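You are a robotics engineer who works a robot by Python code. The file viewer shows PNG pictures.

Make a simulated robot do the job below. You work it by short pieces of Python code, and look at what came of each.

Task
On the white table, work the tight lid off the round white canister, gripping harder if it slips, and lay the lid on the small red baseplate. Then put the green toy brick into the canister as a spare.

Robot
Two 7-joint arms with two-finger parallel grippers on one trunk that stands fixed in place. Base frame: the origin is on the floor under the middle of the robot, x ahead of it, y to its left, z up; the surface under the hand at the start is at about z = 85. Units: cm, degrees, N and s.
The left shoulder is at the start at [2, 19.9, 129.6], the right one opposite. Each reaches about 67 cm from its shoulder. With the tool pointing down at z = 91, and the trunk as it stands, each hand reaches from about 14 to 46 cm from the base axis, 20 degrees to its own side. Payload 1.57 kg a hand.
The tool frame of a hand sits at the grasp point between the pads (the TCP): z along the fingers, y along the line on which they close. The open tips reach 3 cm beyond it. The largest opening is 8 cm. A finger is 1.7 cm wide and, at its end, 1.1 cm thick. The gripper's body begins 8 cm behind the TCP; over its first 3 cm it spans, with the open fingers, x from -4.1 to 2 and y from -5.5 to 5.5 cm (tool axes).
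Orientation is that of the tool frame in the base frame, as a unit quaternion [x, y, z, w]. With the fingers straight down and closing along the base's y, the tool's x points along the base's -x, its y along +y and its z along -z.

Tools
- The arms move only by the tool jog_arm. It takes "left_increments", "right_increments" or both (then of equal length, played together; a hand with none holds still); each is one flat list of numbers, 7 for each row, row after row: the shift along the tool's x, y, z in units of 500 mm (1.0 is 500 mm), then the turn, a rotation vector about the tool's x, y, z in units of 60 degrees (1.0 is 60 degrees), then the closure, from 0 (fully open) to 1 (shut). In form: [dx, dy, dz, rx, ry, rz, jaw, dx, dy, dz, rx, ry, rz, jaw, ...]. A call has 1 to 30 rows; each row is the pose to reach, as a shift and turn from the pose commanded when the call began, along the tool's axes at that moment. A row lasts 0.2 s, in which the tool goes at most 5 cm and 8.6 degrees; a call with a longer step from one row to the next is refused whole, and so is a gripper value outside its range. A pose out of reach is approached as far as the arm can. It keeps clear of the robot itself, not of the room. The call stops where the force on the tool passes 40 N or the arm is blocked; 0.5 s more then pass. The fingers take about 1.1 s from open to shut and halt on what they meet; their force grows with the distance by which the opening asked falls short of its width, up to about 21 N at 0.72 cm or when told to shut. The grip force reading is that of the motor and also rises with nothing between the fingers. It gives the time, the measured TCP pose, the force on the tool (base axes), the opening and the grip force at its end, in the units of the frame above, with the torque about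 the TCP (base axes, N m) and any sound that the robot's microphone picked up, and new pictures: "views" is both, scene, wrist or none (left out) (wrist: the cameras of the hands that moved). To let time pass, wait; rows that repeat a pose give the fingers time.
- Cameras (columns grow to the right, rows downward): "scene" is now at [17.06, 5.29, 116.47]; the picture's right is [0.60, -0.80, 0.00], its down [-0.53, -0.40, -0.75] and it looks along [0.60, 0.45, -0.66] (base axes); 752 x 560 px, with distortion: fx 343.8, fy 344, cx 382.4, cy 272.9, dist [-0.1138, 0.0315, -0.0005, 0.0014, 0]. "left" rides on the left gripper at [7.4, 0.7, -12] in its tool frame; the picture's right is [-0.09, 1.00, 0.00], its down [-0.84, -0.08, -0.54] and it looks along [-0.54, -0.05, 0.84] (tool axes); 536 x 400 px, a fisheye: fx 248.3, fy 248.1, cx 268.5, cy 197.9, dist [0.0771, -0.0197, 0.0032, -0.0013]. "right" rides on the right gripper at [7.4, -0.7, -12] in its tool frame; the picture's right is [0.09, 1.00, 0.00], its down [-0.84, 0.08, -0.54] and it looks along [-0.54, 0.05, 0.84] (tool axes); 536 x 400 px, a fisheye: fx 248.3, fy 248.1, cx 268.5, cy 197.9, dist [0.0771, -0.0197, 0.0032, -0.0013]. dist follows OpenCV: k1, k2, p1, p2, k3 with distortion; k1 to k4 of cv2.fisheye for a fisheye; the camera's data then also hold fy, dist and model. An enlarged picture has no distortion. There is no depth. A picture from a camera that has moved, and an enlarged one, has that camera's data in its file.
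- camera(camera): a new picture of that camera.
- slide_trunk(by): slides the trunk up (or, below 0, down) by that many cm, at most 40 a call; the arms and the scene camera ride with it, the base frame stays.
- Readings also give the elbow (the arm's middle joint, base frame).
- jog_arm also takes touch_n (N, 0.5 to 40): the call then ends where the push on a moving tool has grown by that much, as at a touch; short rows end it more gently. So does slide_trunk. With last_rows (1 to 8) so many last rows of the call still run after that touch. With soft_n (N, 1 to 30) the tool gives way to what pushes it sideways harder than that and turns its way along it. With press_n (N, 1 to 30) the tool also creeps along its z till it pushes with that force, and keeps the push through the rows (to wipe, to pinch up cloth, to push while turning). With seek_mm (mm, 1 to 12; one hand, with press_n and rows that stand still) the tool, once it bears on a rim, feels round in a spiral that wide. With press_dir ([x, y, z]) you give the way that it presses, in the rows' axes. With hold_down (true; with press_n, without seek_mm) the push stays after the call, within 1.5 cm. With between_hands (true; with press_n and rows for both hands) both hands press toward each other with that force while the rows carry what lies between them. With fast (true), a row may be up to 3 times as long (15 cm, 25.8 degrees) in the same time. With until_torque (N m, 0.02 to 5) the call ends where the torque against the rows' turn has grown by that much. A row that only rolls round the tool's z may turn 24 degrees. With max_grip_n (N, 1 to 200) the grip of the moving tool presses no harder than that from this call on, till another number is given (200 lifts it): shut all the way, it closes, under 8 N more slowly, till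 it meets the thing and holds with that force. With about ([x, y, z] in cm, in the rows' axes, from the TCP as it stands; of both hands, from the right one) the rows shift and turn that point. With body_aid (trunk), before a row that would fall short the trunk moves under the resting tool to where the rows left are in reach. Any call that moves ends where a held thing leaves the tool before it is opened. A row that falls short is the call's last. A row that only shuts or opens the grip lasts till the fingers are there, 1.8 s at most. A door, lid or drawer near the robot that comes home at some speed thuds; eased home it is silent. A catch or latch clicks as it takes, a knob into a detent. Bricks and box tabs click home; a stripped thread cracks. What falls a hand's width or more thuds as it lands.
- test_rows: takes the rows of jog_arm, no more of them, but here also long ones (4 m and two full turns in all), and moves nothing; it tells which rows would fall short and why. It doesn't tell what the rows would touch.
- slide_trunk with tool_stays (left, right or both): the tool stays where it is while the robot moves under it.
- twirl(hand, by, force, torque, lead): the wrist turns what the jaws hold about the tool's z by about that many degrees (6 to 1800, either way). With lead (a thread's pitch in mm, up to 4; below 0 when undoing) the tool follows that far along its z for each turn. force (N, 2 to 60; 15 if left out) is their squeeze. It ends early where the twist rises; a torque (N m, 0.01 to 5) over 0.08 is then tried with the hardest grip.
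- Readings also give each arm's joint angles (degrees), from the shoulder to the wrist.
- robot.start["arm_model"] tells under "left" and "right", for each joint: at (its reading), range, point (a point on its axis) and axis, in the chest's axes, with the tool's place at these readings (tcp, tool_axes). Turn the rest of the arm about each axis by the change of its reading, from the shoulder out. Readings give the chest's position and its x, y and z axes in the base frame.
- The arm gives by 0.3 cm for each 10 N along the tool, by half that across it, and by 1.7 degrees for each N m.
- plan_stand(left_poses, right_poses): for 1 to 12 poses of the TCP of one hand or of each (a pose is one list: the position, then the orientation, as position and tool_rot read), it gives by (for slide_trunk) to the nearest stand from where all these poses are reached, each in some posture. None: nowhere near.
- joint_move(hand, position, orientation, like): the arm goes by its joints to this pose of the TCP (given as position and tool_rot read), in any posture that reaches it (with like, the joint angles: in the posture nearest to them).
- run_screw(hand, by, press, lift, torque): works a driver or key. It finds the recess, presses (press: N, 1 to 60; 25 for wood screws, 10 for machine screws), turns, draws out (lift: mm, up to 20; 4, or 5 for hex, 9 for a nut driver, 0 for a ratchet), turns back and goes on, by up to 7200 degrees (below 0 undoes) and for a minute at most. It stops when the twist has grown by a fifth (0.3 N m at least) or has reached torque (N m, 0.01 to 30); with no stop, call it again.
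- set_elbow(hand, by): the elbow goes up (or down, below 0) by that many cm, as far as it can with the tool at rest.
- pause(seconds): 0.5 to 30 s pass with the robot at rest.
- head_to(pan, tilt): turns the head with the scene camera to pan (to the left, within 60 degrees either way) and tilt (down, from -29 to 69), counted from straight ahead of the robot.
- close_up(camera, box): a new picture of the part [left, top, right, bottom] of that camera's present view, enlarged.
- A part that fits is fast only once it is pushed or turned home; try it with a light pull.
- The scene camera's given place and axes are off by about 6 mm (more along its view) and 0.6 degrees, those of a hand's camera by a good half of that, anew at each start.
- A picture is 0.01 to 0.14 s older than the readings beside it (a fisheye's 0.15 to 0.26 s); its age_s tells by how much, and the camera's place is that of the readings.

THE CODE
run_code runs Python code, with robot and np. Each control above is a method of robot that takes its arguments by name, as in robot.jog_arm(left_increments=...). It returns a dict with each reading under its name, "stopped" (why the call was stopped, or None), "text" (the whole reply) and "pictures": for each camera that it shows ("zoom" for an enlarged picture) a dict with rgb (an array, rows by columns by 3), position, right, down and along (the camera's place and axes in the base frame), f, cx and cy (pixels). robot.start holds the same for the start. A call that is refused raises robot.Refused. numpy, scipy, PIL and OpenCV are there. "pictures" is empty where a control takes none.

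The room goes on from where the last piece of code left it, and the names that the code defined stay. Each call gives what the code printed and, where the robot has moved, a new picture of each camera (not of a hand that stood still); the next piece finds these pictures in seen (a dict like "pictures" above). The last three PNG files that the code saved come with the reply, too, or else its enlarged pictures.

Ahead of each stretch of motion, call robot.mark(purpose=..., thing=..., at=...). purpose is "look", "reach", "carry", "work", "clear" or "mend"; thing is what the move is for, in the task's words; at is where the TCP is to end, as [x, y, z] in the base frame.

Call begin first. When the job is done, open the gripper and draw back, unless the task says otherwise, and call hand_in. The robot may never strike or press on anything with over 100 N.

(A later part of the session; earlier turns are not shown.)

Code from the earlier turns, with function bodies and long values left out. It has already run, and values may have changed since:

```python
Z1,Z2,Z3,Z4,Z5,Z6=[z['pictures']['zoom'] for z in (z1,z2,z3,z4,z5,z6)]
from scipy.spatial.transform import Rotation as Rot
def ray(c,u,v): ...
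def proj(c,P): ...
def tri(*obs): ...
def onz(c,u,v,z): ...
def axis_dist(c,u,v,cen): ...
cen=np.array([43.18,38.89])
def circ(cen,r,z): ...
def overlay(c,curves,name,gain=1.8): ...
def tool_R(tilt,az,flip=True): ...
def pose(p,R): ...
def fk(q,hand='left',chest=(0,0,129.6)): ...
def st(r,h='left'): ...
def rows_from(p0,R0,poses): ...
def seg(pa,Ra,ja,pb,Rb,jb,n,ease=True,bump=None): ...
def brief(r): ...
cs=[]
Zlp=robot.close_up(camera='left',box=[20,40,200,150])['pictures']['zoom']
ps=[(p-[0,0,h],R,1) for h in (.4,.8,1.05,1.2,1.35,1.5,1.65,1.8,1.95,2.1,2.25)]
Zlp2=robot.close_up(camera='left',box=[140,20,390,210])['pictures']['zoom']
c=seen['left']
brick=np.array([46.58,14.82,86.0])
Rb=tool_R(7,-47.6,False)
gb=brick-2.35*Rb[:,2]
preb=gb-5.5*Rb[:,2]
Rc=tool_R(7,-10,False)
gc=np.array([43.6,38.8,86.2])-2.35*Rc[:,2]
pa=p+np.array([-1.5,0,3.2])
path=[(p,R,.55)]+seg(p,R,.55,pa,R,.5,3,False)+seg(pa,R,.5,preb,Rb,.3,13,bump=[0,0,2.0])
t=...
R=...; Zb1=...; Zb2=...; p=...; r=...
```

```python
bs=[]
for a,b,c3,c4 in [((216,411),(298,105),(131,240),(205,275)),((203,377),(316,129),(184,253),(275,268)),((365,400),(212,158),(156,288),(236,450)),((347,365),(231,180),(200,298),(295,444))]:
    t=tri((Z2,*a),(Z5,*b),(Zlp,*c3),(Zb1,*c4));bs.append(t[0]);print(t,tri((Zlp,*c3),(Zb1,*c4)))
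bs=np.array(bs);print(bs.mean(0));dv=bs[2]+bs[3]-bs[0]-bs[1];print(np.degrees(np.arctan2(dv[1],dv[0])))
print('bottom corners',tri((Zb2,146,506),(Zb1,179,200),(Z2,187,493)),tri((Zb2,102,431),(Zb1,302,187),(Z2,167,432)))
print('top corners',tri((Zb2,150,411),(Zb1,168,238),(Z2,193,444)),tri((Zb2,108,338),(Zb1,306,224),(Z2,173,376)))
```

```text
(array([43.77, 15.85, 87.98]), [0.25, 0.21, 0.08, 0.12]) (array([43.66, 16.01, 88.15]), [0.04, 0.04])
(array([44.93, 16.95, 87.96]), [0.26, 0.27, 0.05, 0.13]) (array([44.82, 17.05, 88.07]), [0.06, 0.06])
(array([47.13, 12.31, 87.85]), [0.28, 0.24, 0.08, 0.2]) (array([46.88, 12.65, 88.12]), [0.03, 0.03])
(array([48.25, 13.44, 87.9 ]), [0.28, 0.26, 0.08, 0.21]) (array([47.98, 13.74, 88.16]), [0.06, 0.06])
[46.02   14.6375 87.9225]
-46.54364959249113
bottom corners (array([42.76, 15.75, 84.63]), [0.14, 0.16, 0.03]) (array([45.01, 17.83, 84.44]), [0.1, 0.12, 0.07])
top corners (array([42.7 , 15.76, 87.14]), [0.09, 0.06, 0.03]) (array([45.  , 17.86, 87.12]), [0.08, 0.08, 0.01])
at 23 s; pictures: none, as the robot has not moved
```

```python
p,R=st(r)
Rb=tool_R(7,-46.5,False)
brick=np.array([46.02,14.68,86.2]);gb=brick-2.35*Rb[:,2]
robot.mark(purpose='reach',thing='green toy brick',at=[float(x) for x in gb])
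r=robot.jog_arm(left_increments=rows_from(p,R,seg(p,R,.3,gb,Rb,.35,6)+[(gb,Rb,1),(gb,Rb,1)]));brief(r);print(r['text'][-80:])
Zc1=robot.close_up(camera='scene',box=[210,220,370,345])['pictures']['zoom']
```

```text
{'stopped': None, 't': 26.1, 'left_position': [45.69, 14.88, 88.5], 'left_tool_rot': [0.395, 0.917, -0.024, 0.054], 'left_force': [0.2, -0.9, 0.1], 'left_mean force': [0.11, -0.16, -0.09], 'left_ft_torque': [0.02, -0.03, 0.0], 'left_grip_width': 3.12, 'left_finger_force': 20.6, 'left_elbow': [24.18, 26.28, 107.07]}
[[1.0, 0.0, 0.0], [0.0, 1.0, 0.0], [0.0, 0.0, 1.0]]
head pan, tilt: [36.8, 18.1]
at 26 s; pictures: scene, left, 123_zoom.png
```

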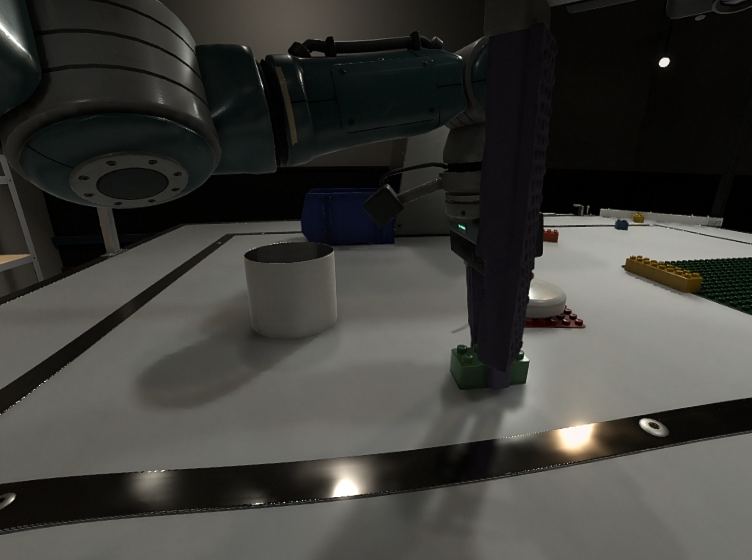

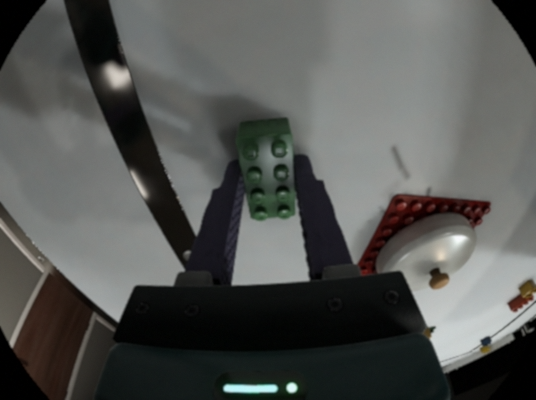

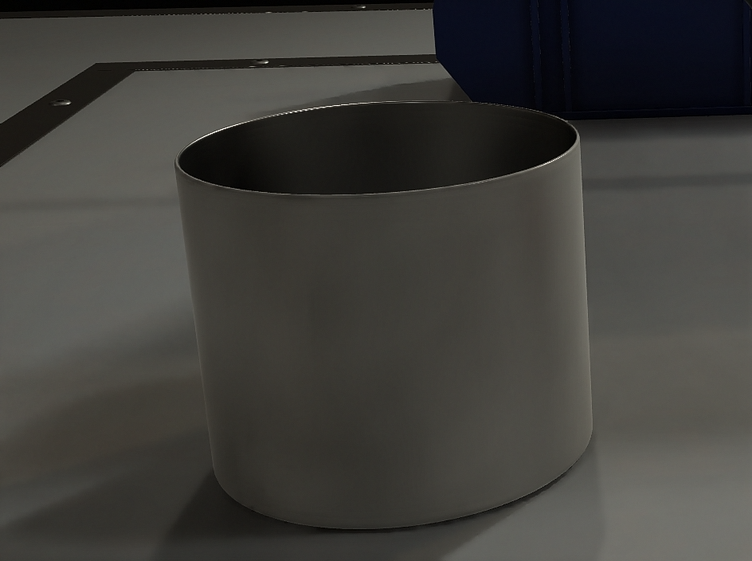

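```python
print([axis_dist(Zc1,*q,cen) for q in [(175,163),(580,135)]])
p,R=st(r)
Rc=Rot.from_euler('z',36.5,degrees=True).as_matrix()@R
off=Rot.from_euler('z',36.5,degrees=True).apply(brick-p)
gc=np.array([43.4,38.85,86.3])-off;top=gc+[0,0,11.5]
n=15;ps=[];ctrl=[p,p+[0,0,14.5],top+[0.6,-9,3.0],top]
rv=Rot.from_matrix(R.T@Rc).as_rotvec()
for i in range(1,n+1):
    s=i/n;s=.5*s+.5*(3*s*s-2*s**3)
    q=(1-s)**3*ctrl[0]+3*s*(1-s)**2*ctrl[1]+3*s*s*(1-s)*ctrl[2]+s**3*ctrl[3]
    ps.append((q,R@Rot.from_rotvec(rv*s**1.4).as_matrix(),1))
print(np.array([a[0] for a in ps]).round(1))
t=robot.test_rows(left_increments=rows_from(p,R,ps+[(gc,Rc,1)]))['text'];print(t)
if t.startswith('every') and all(a[0][2]>99.7 for a in ps if a[0][1]>26):
    robot.mark(purpose='carry',thing='green toy brick into the canister',at=[float(x) for x in gc])
    r=robot.jog_arm(left_increments=rows_from(p,R,ps));brief(r);print(r['text'][-80:])
    Zc2=robot.close_up(camera='left',box=[170,30,370,230])['pictures']['zoom']
    overlay(Zc2,[(circ(cen,5.2,94.2),'red'),(circ(cen,5.1,85.2),'cyan')],'a.png',2.5)
```

```text
[(5.35, 94.05), (-5.4, 94.08)]
[[ 45.7  14.9  90.2]
 [ 45.6  15.2  92.1]
 [ 45.6  15.8  94.2]
 [ 45.4  16.8  96.1]
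 [ 45.2  18.3  97.9]
 [ 45.   20.1  99.3]
 [ 44.7  22.3 100.5]
 [ 44.4  24.7 101.2]
 [ 44.1  27.3 101.6]
 [ 43.8  29.8 101.7]
 [ 43.6  32.2 101.5]
 [ 43.4  34.4 101.2]
 [ 43.2  36.2 100.8]
 [ 43.1  37.7 100.4]
 [ 43.   38.8 100.1]]
every row is in reach
{'stopped': None, 't': 29.6, 'left_position': [43.21, 38.81, 99.97], 'left_tool_rot': [0.087, 0.995, -0.005, 0.058], 'left_force': [-0.5, -0.1, 0.2], 'left_ft_torque': [0.02, 0.01, -0.02], 'left_grip_width': 3.12, 'left_finger_force': 20.5, 'left_elbow': [19.74, 36.12, 114.32]}
0.0, 0.0], [0.0, 1.0, -0.0001], [0.0, 0.0001, 1.0]]
head pan, tilt: [36.8, 18.1]
at 30 s; pictures: scene, left, a.png
```

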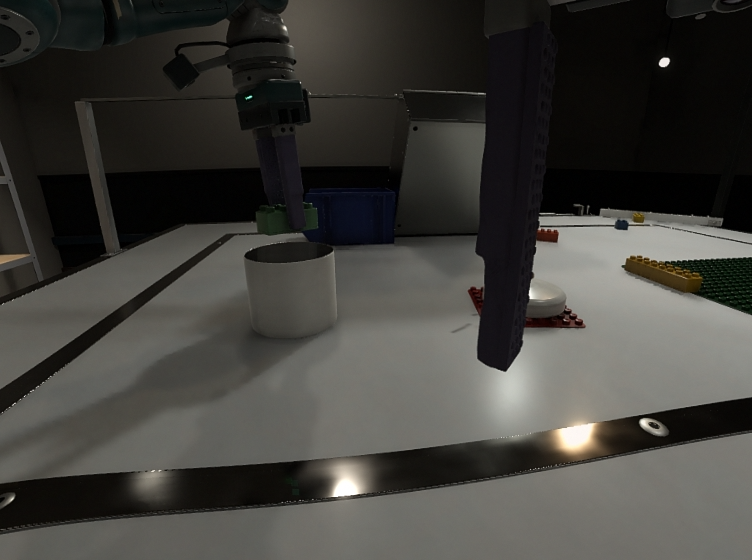

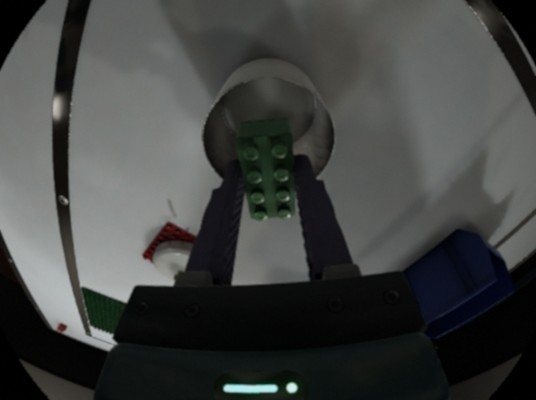

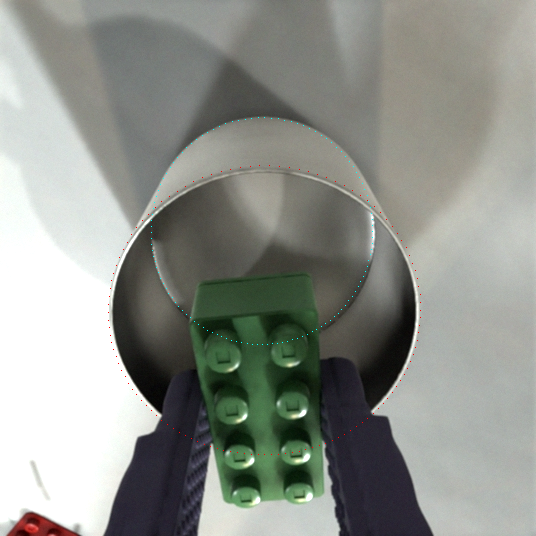

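```python
p,R=st(r)
mid=np.array([43.12,38.85,90.3])
r=robot.jog_arm(left_increments=rows_from(p,R,seg(p,R,1,mid,R,1,8)));brief(r)
if not r['stopped'] and np.linalg.norm(r['left_force'])<3:
    p,R=st(r)
    ps=[(p-[0,0,h],R,1) for h in (.45,.85,1.15,1.35,1.5,1.65,1.8,1.95,2.1,2.25)]
    r=robot.jog_arm(left_increments=rows_from(p,R,ps),touch_n=2.5);brief(r);print(r['text'][-250:])
Zc1=robot.close_up(camera='scene',box=[210,190,370,345])['pictures']['zoom']
Zc2=robot.close_up(camera='left',box=[130,60,410,330])['pictures']['zoom']
```

```text
{'stopped': None, 't': 31.6, 'left_position': [43.1, 38.84, 90.31], 'left_tool_rot': [0.087, 0.994, -0.007, 0.06], 'left_force': [1.1, 0.2, 0.2], 'left_ft_torque': [0.0, 0.0, 0.03], 'left_grip_width': 3.12, 'left_finger_force': 21.1, 'left_elbow': [18.42, 37.25, 109.7]}
{'stopped': "stopped in row 7 (left hand): the force on the tool changed by as much as was asked; the commanded pose now lies on the row's line, as far along as the tool got", 't': 33.5, 'left_position': [43.0, 38.91, 88.84], 'left_tool_rot': [0.087, 0.994, -0.007, 0.061], 'left_force': [0.6, -0.5, 0.3], 'left_ft_torque': [0.0, -0.02, 0.03], 'left_grip_width': 3.12, 'left_finger_force': 21.1, 'left_elbow': [18.31, 36.77, 109.19]}
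st axes: [[1.0, 0.0, 0.0], [0.0, 1.0, 0.0], [0.0, 0.0, 1.0]]
head pan, tilt: [36.8, 18.1]
stopped in row 7 (left hand): the force on the tool changed by as much as was asked; the commanded pose now lies on the row's line, as far along as the tool got
at 33 s; pictures: scene, left, 131_zoom.png, 132_zoom.png
```

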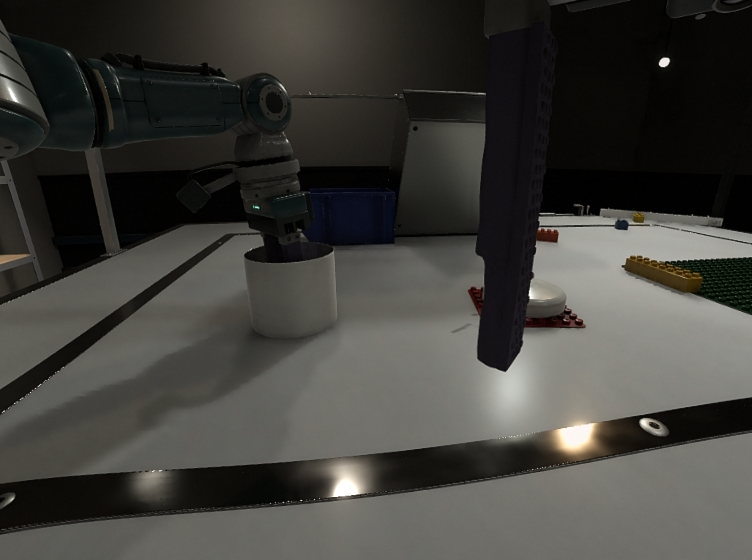

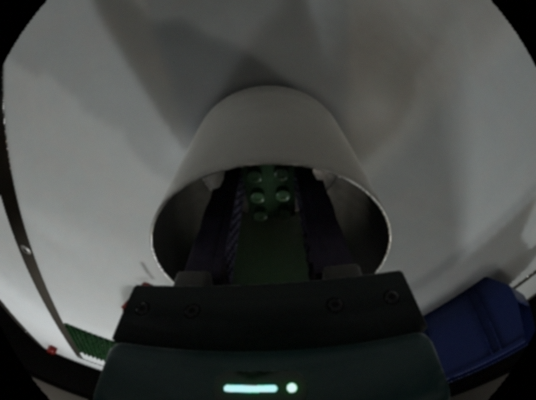

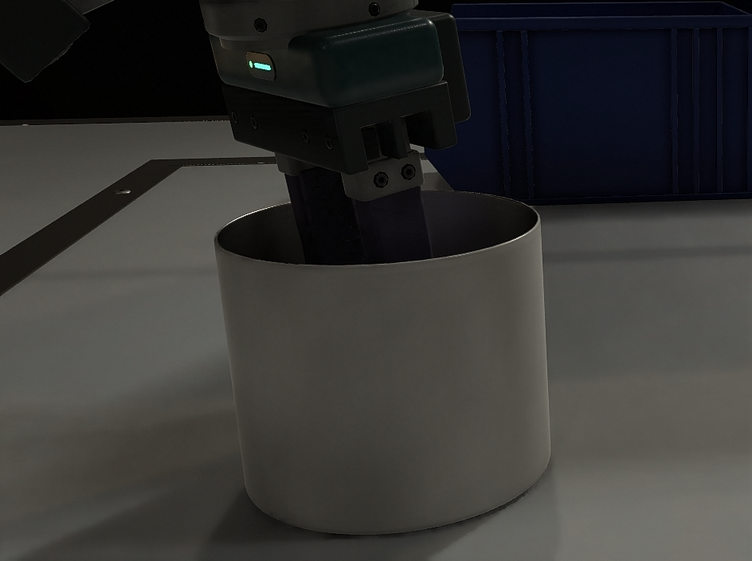

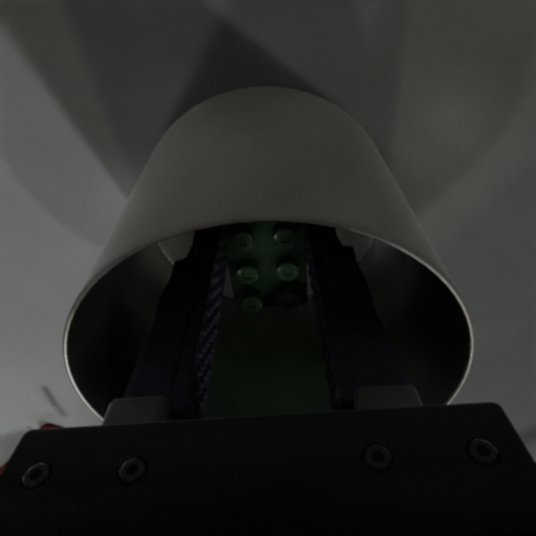

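```python
p,R=st(r)
ps=[(p,R,.47)]+[(p+[0,0,h],R,.47) for h in (.8,2.2,4.2,6.5,8.8,11)]+[(p+[dx,0,h],R,j) for dx,h,j in [(-.3,13.2,.47),(-.9,15.2,.35),(-1.7,16.9,.22),(-2.5,18.2,.1),(-3,19,0)]]
t=robot.test_rows(left_increments=rows_from(p,R,ps))['text'];print(t)
if t.startswith('every'):
    robot.mark(purpose='clear',thing='green toy brick in the canister',at=[float(x) for x in ps[-1][0]])
    r=robot.jog_arm(left_increments=rows_from(p,R,ps));brief(r);print(r['text'][-80:])
    Ze1=robot.close_up(camera='left',box=[200,70,340,200])['pictures']['zoom']
    Ze2=robot.close_up(camera='left',box=[140,195,230,285])['pictures']['zoom']
    Ze3=robot.close_up(camera='scene',box=[220,200,620,380])['pictures']['zoom']
```

```text
left hand would fall short: row 10, 11, 12 (row 10: the arm would meet the robot's body; short by 1.8 cm and 0.0 degrees; the last pose is in reach with the trunk moved by 5.0 cm; with body_aid the robot looks for a place from which the rows are in reach)
at 33 s; pictures: scene
```

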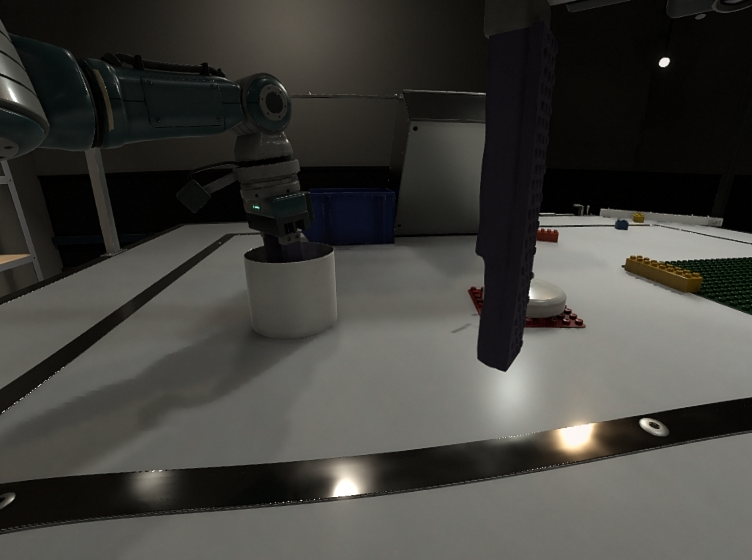

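```python
p,R=st(r)
def lean(a):return R@Rot.from_euler('y',-a,degrees=True).as_matrix()
print(lean(10)[:,2])
ps=[(p,R,.47)]+[(p+[0,0,h],R,.47) for h in (.8,2.2,4.2,6.5,8.8,11)]+[(p+[dx,0,h],lean(a),j) for dx,h,a,j in [(-.1,13.2,2,.47),(-.4,15.2,5,.35),(-.8,16.9,8,.22),(-1.2,18.2,10.5,.1),(-1.5,19,12,0)]]
t=robot.test_rows(left_increments=rows_from(p,R,ps))['text'];print(t)
if t.startswith('every'):
    robot.mark(purpose='clear',thing='green toy brick in the canister',at=[float(x) for x in ps[-1][0]])
    r=robot.jog_arm(left_increments=rows_from(p,R,ps));brief(r);print(r['text'][-80:])
    Ze1=robot.close_up(camera='left',box=[195,40,335,180])['pictures']['zoom']
    Ze2=robot.close_up(camera='left',box=[130,160,240,260])['pictures']['zoom']
    Ze3=robot.close_up(camera='scene',box=[220,200,620,380])['pictures']['zoom']
```

```text
[ 0.28802486 -0.05407633 -0.95609489]
every row is in reach
{'stopped': None, 't': 36.5, 'left_position': [41.58, 38.96, 107.83], 'left_tool_rot': [0.086, 0.983, -0.015, 0.163], 'left_force': [0.8, -0.9, 0.3], 'left_ft_torque': [0.02, -0.03, -0.02], 'left_grip_width': 7.99, 'left_finger_force': 0.1, 'left_elbow': [17.12, 38.73, 115.06]}
0.0, -0.0001], [0.0, 1.0, 0.0], [0.0001, 0.0, 1.0]]
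head pan, tilt: [36.8, 18.1]
at 36 s; pictures: scene, left, 138_zoom.png, 139_zoom.png, 140_zoom.png
```

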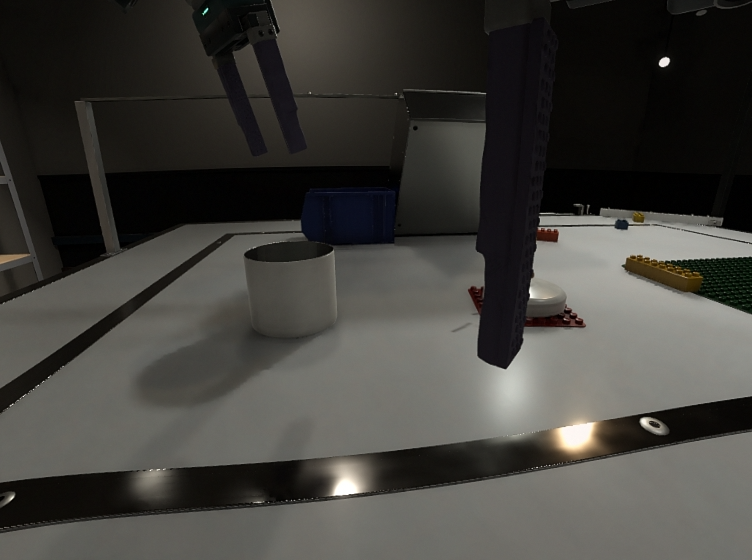

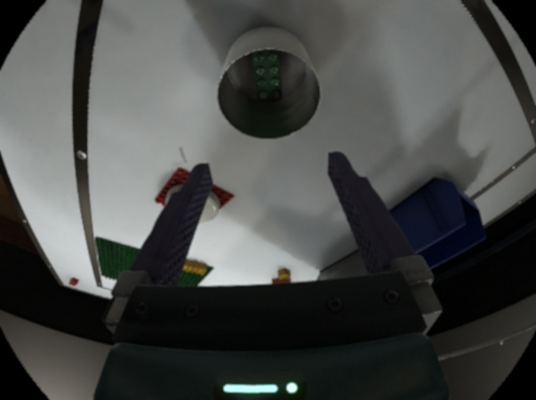

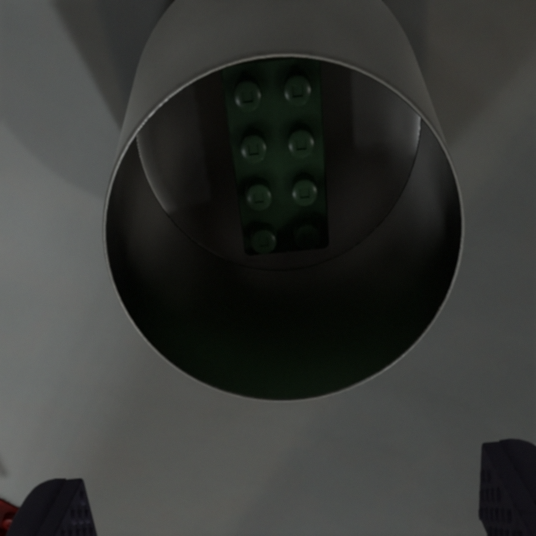

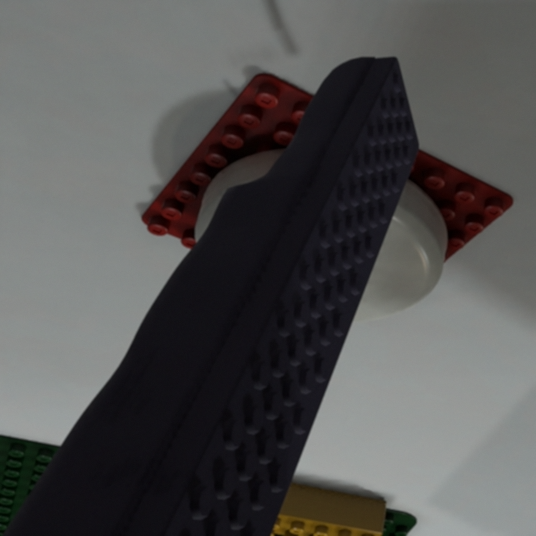

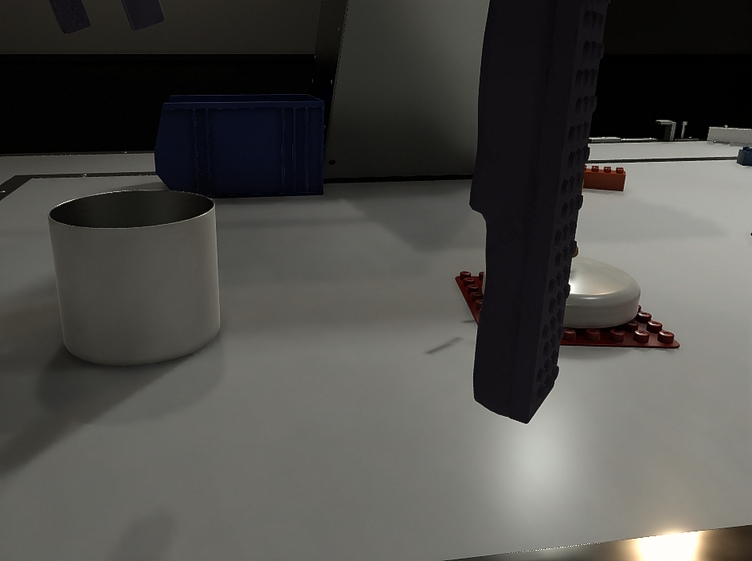

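Request:
hand_in()

```text
Handed in.
```

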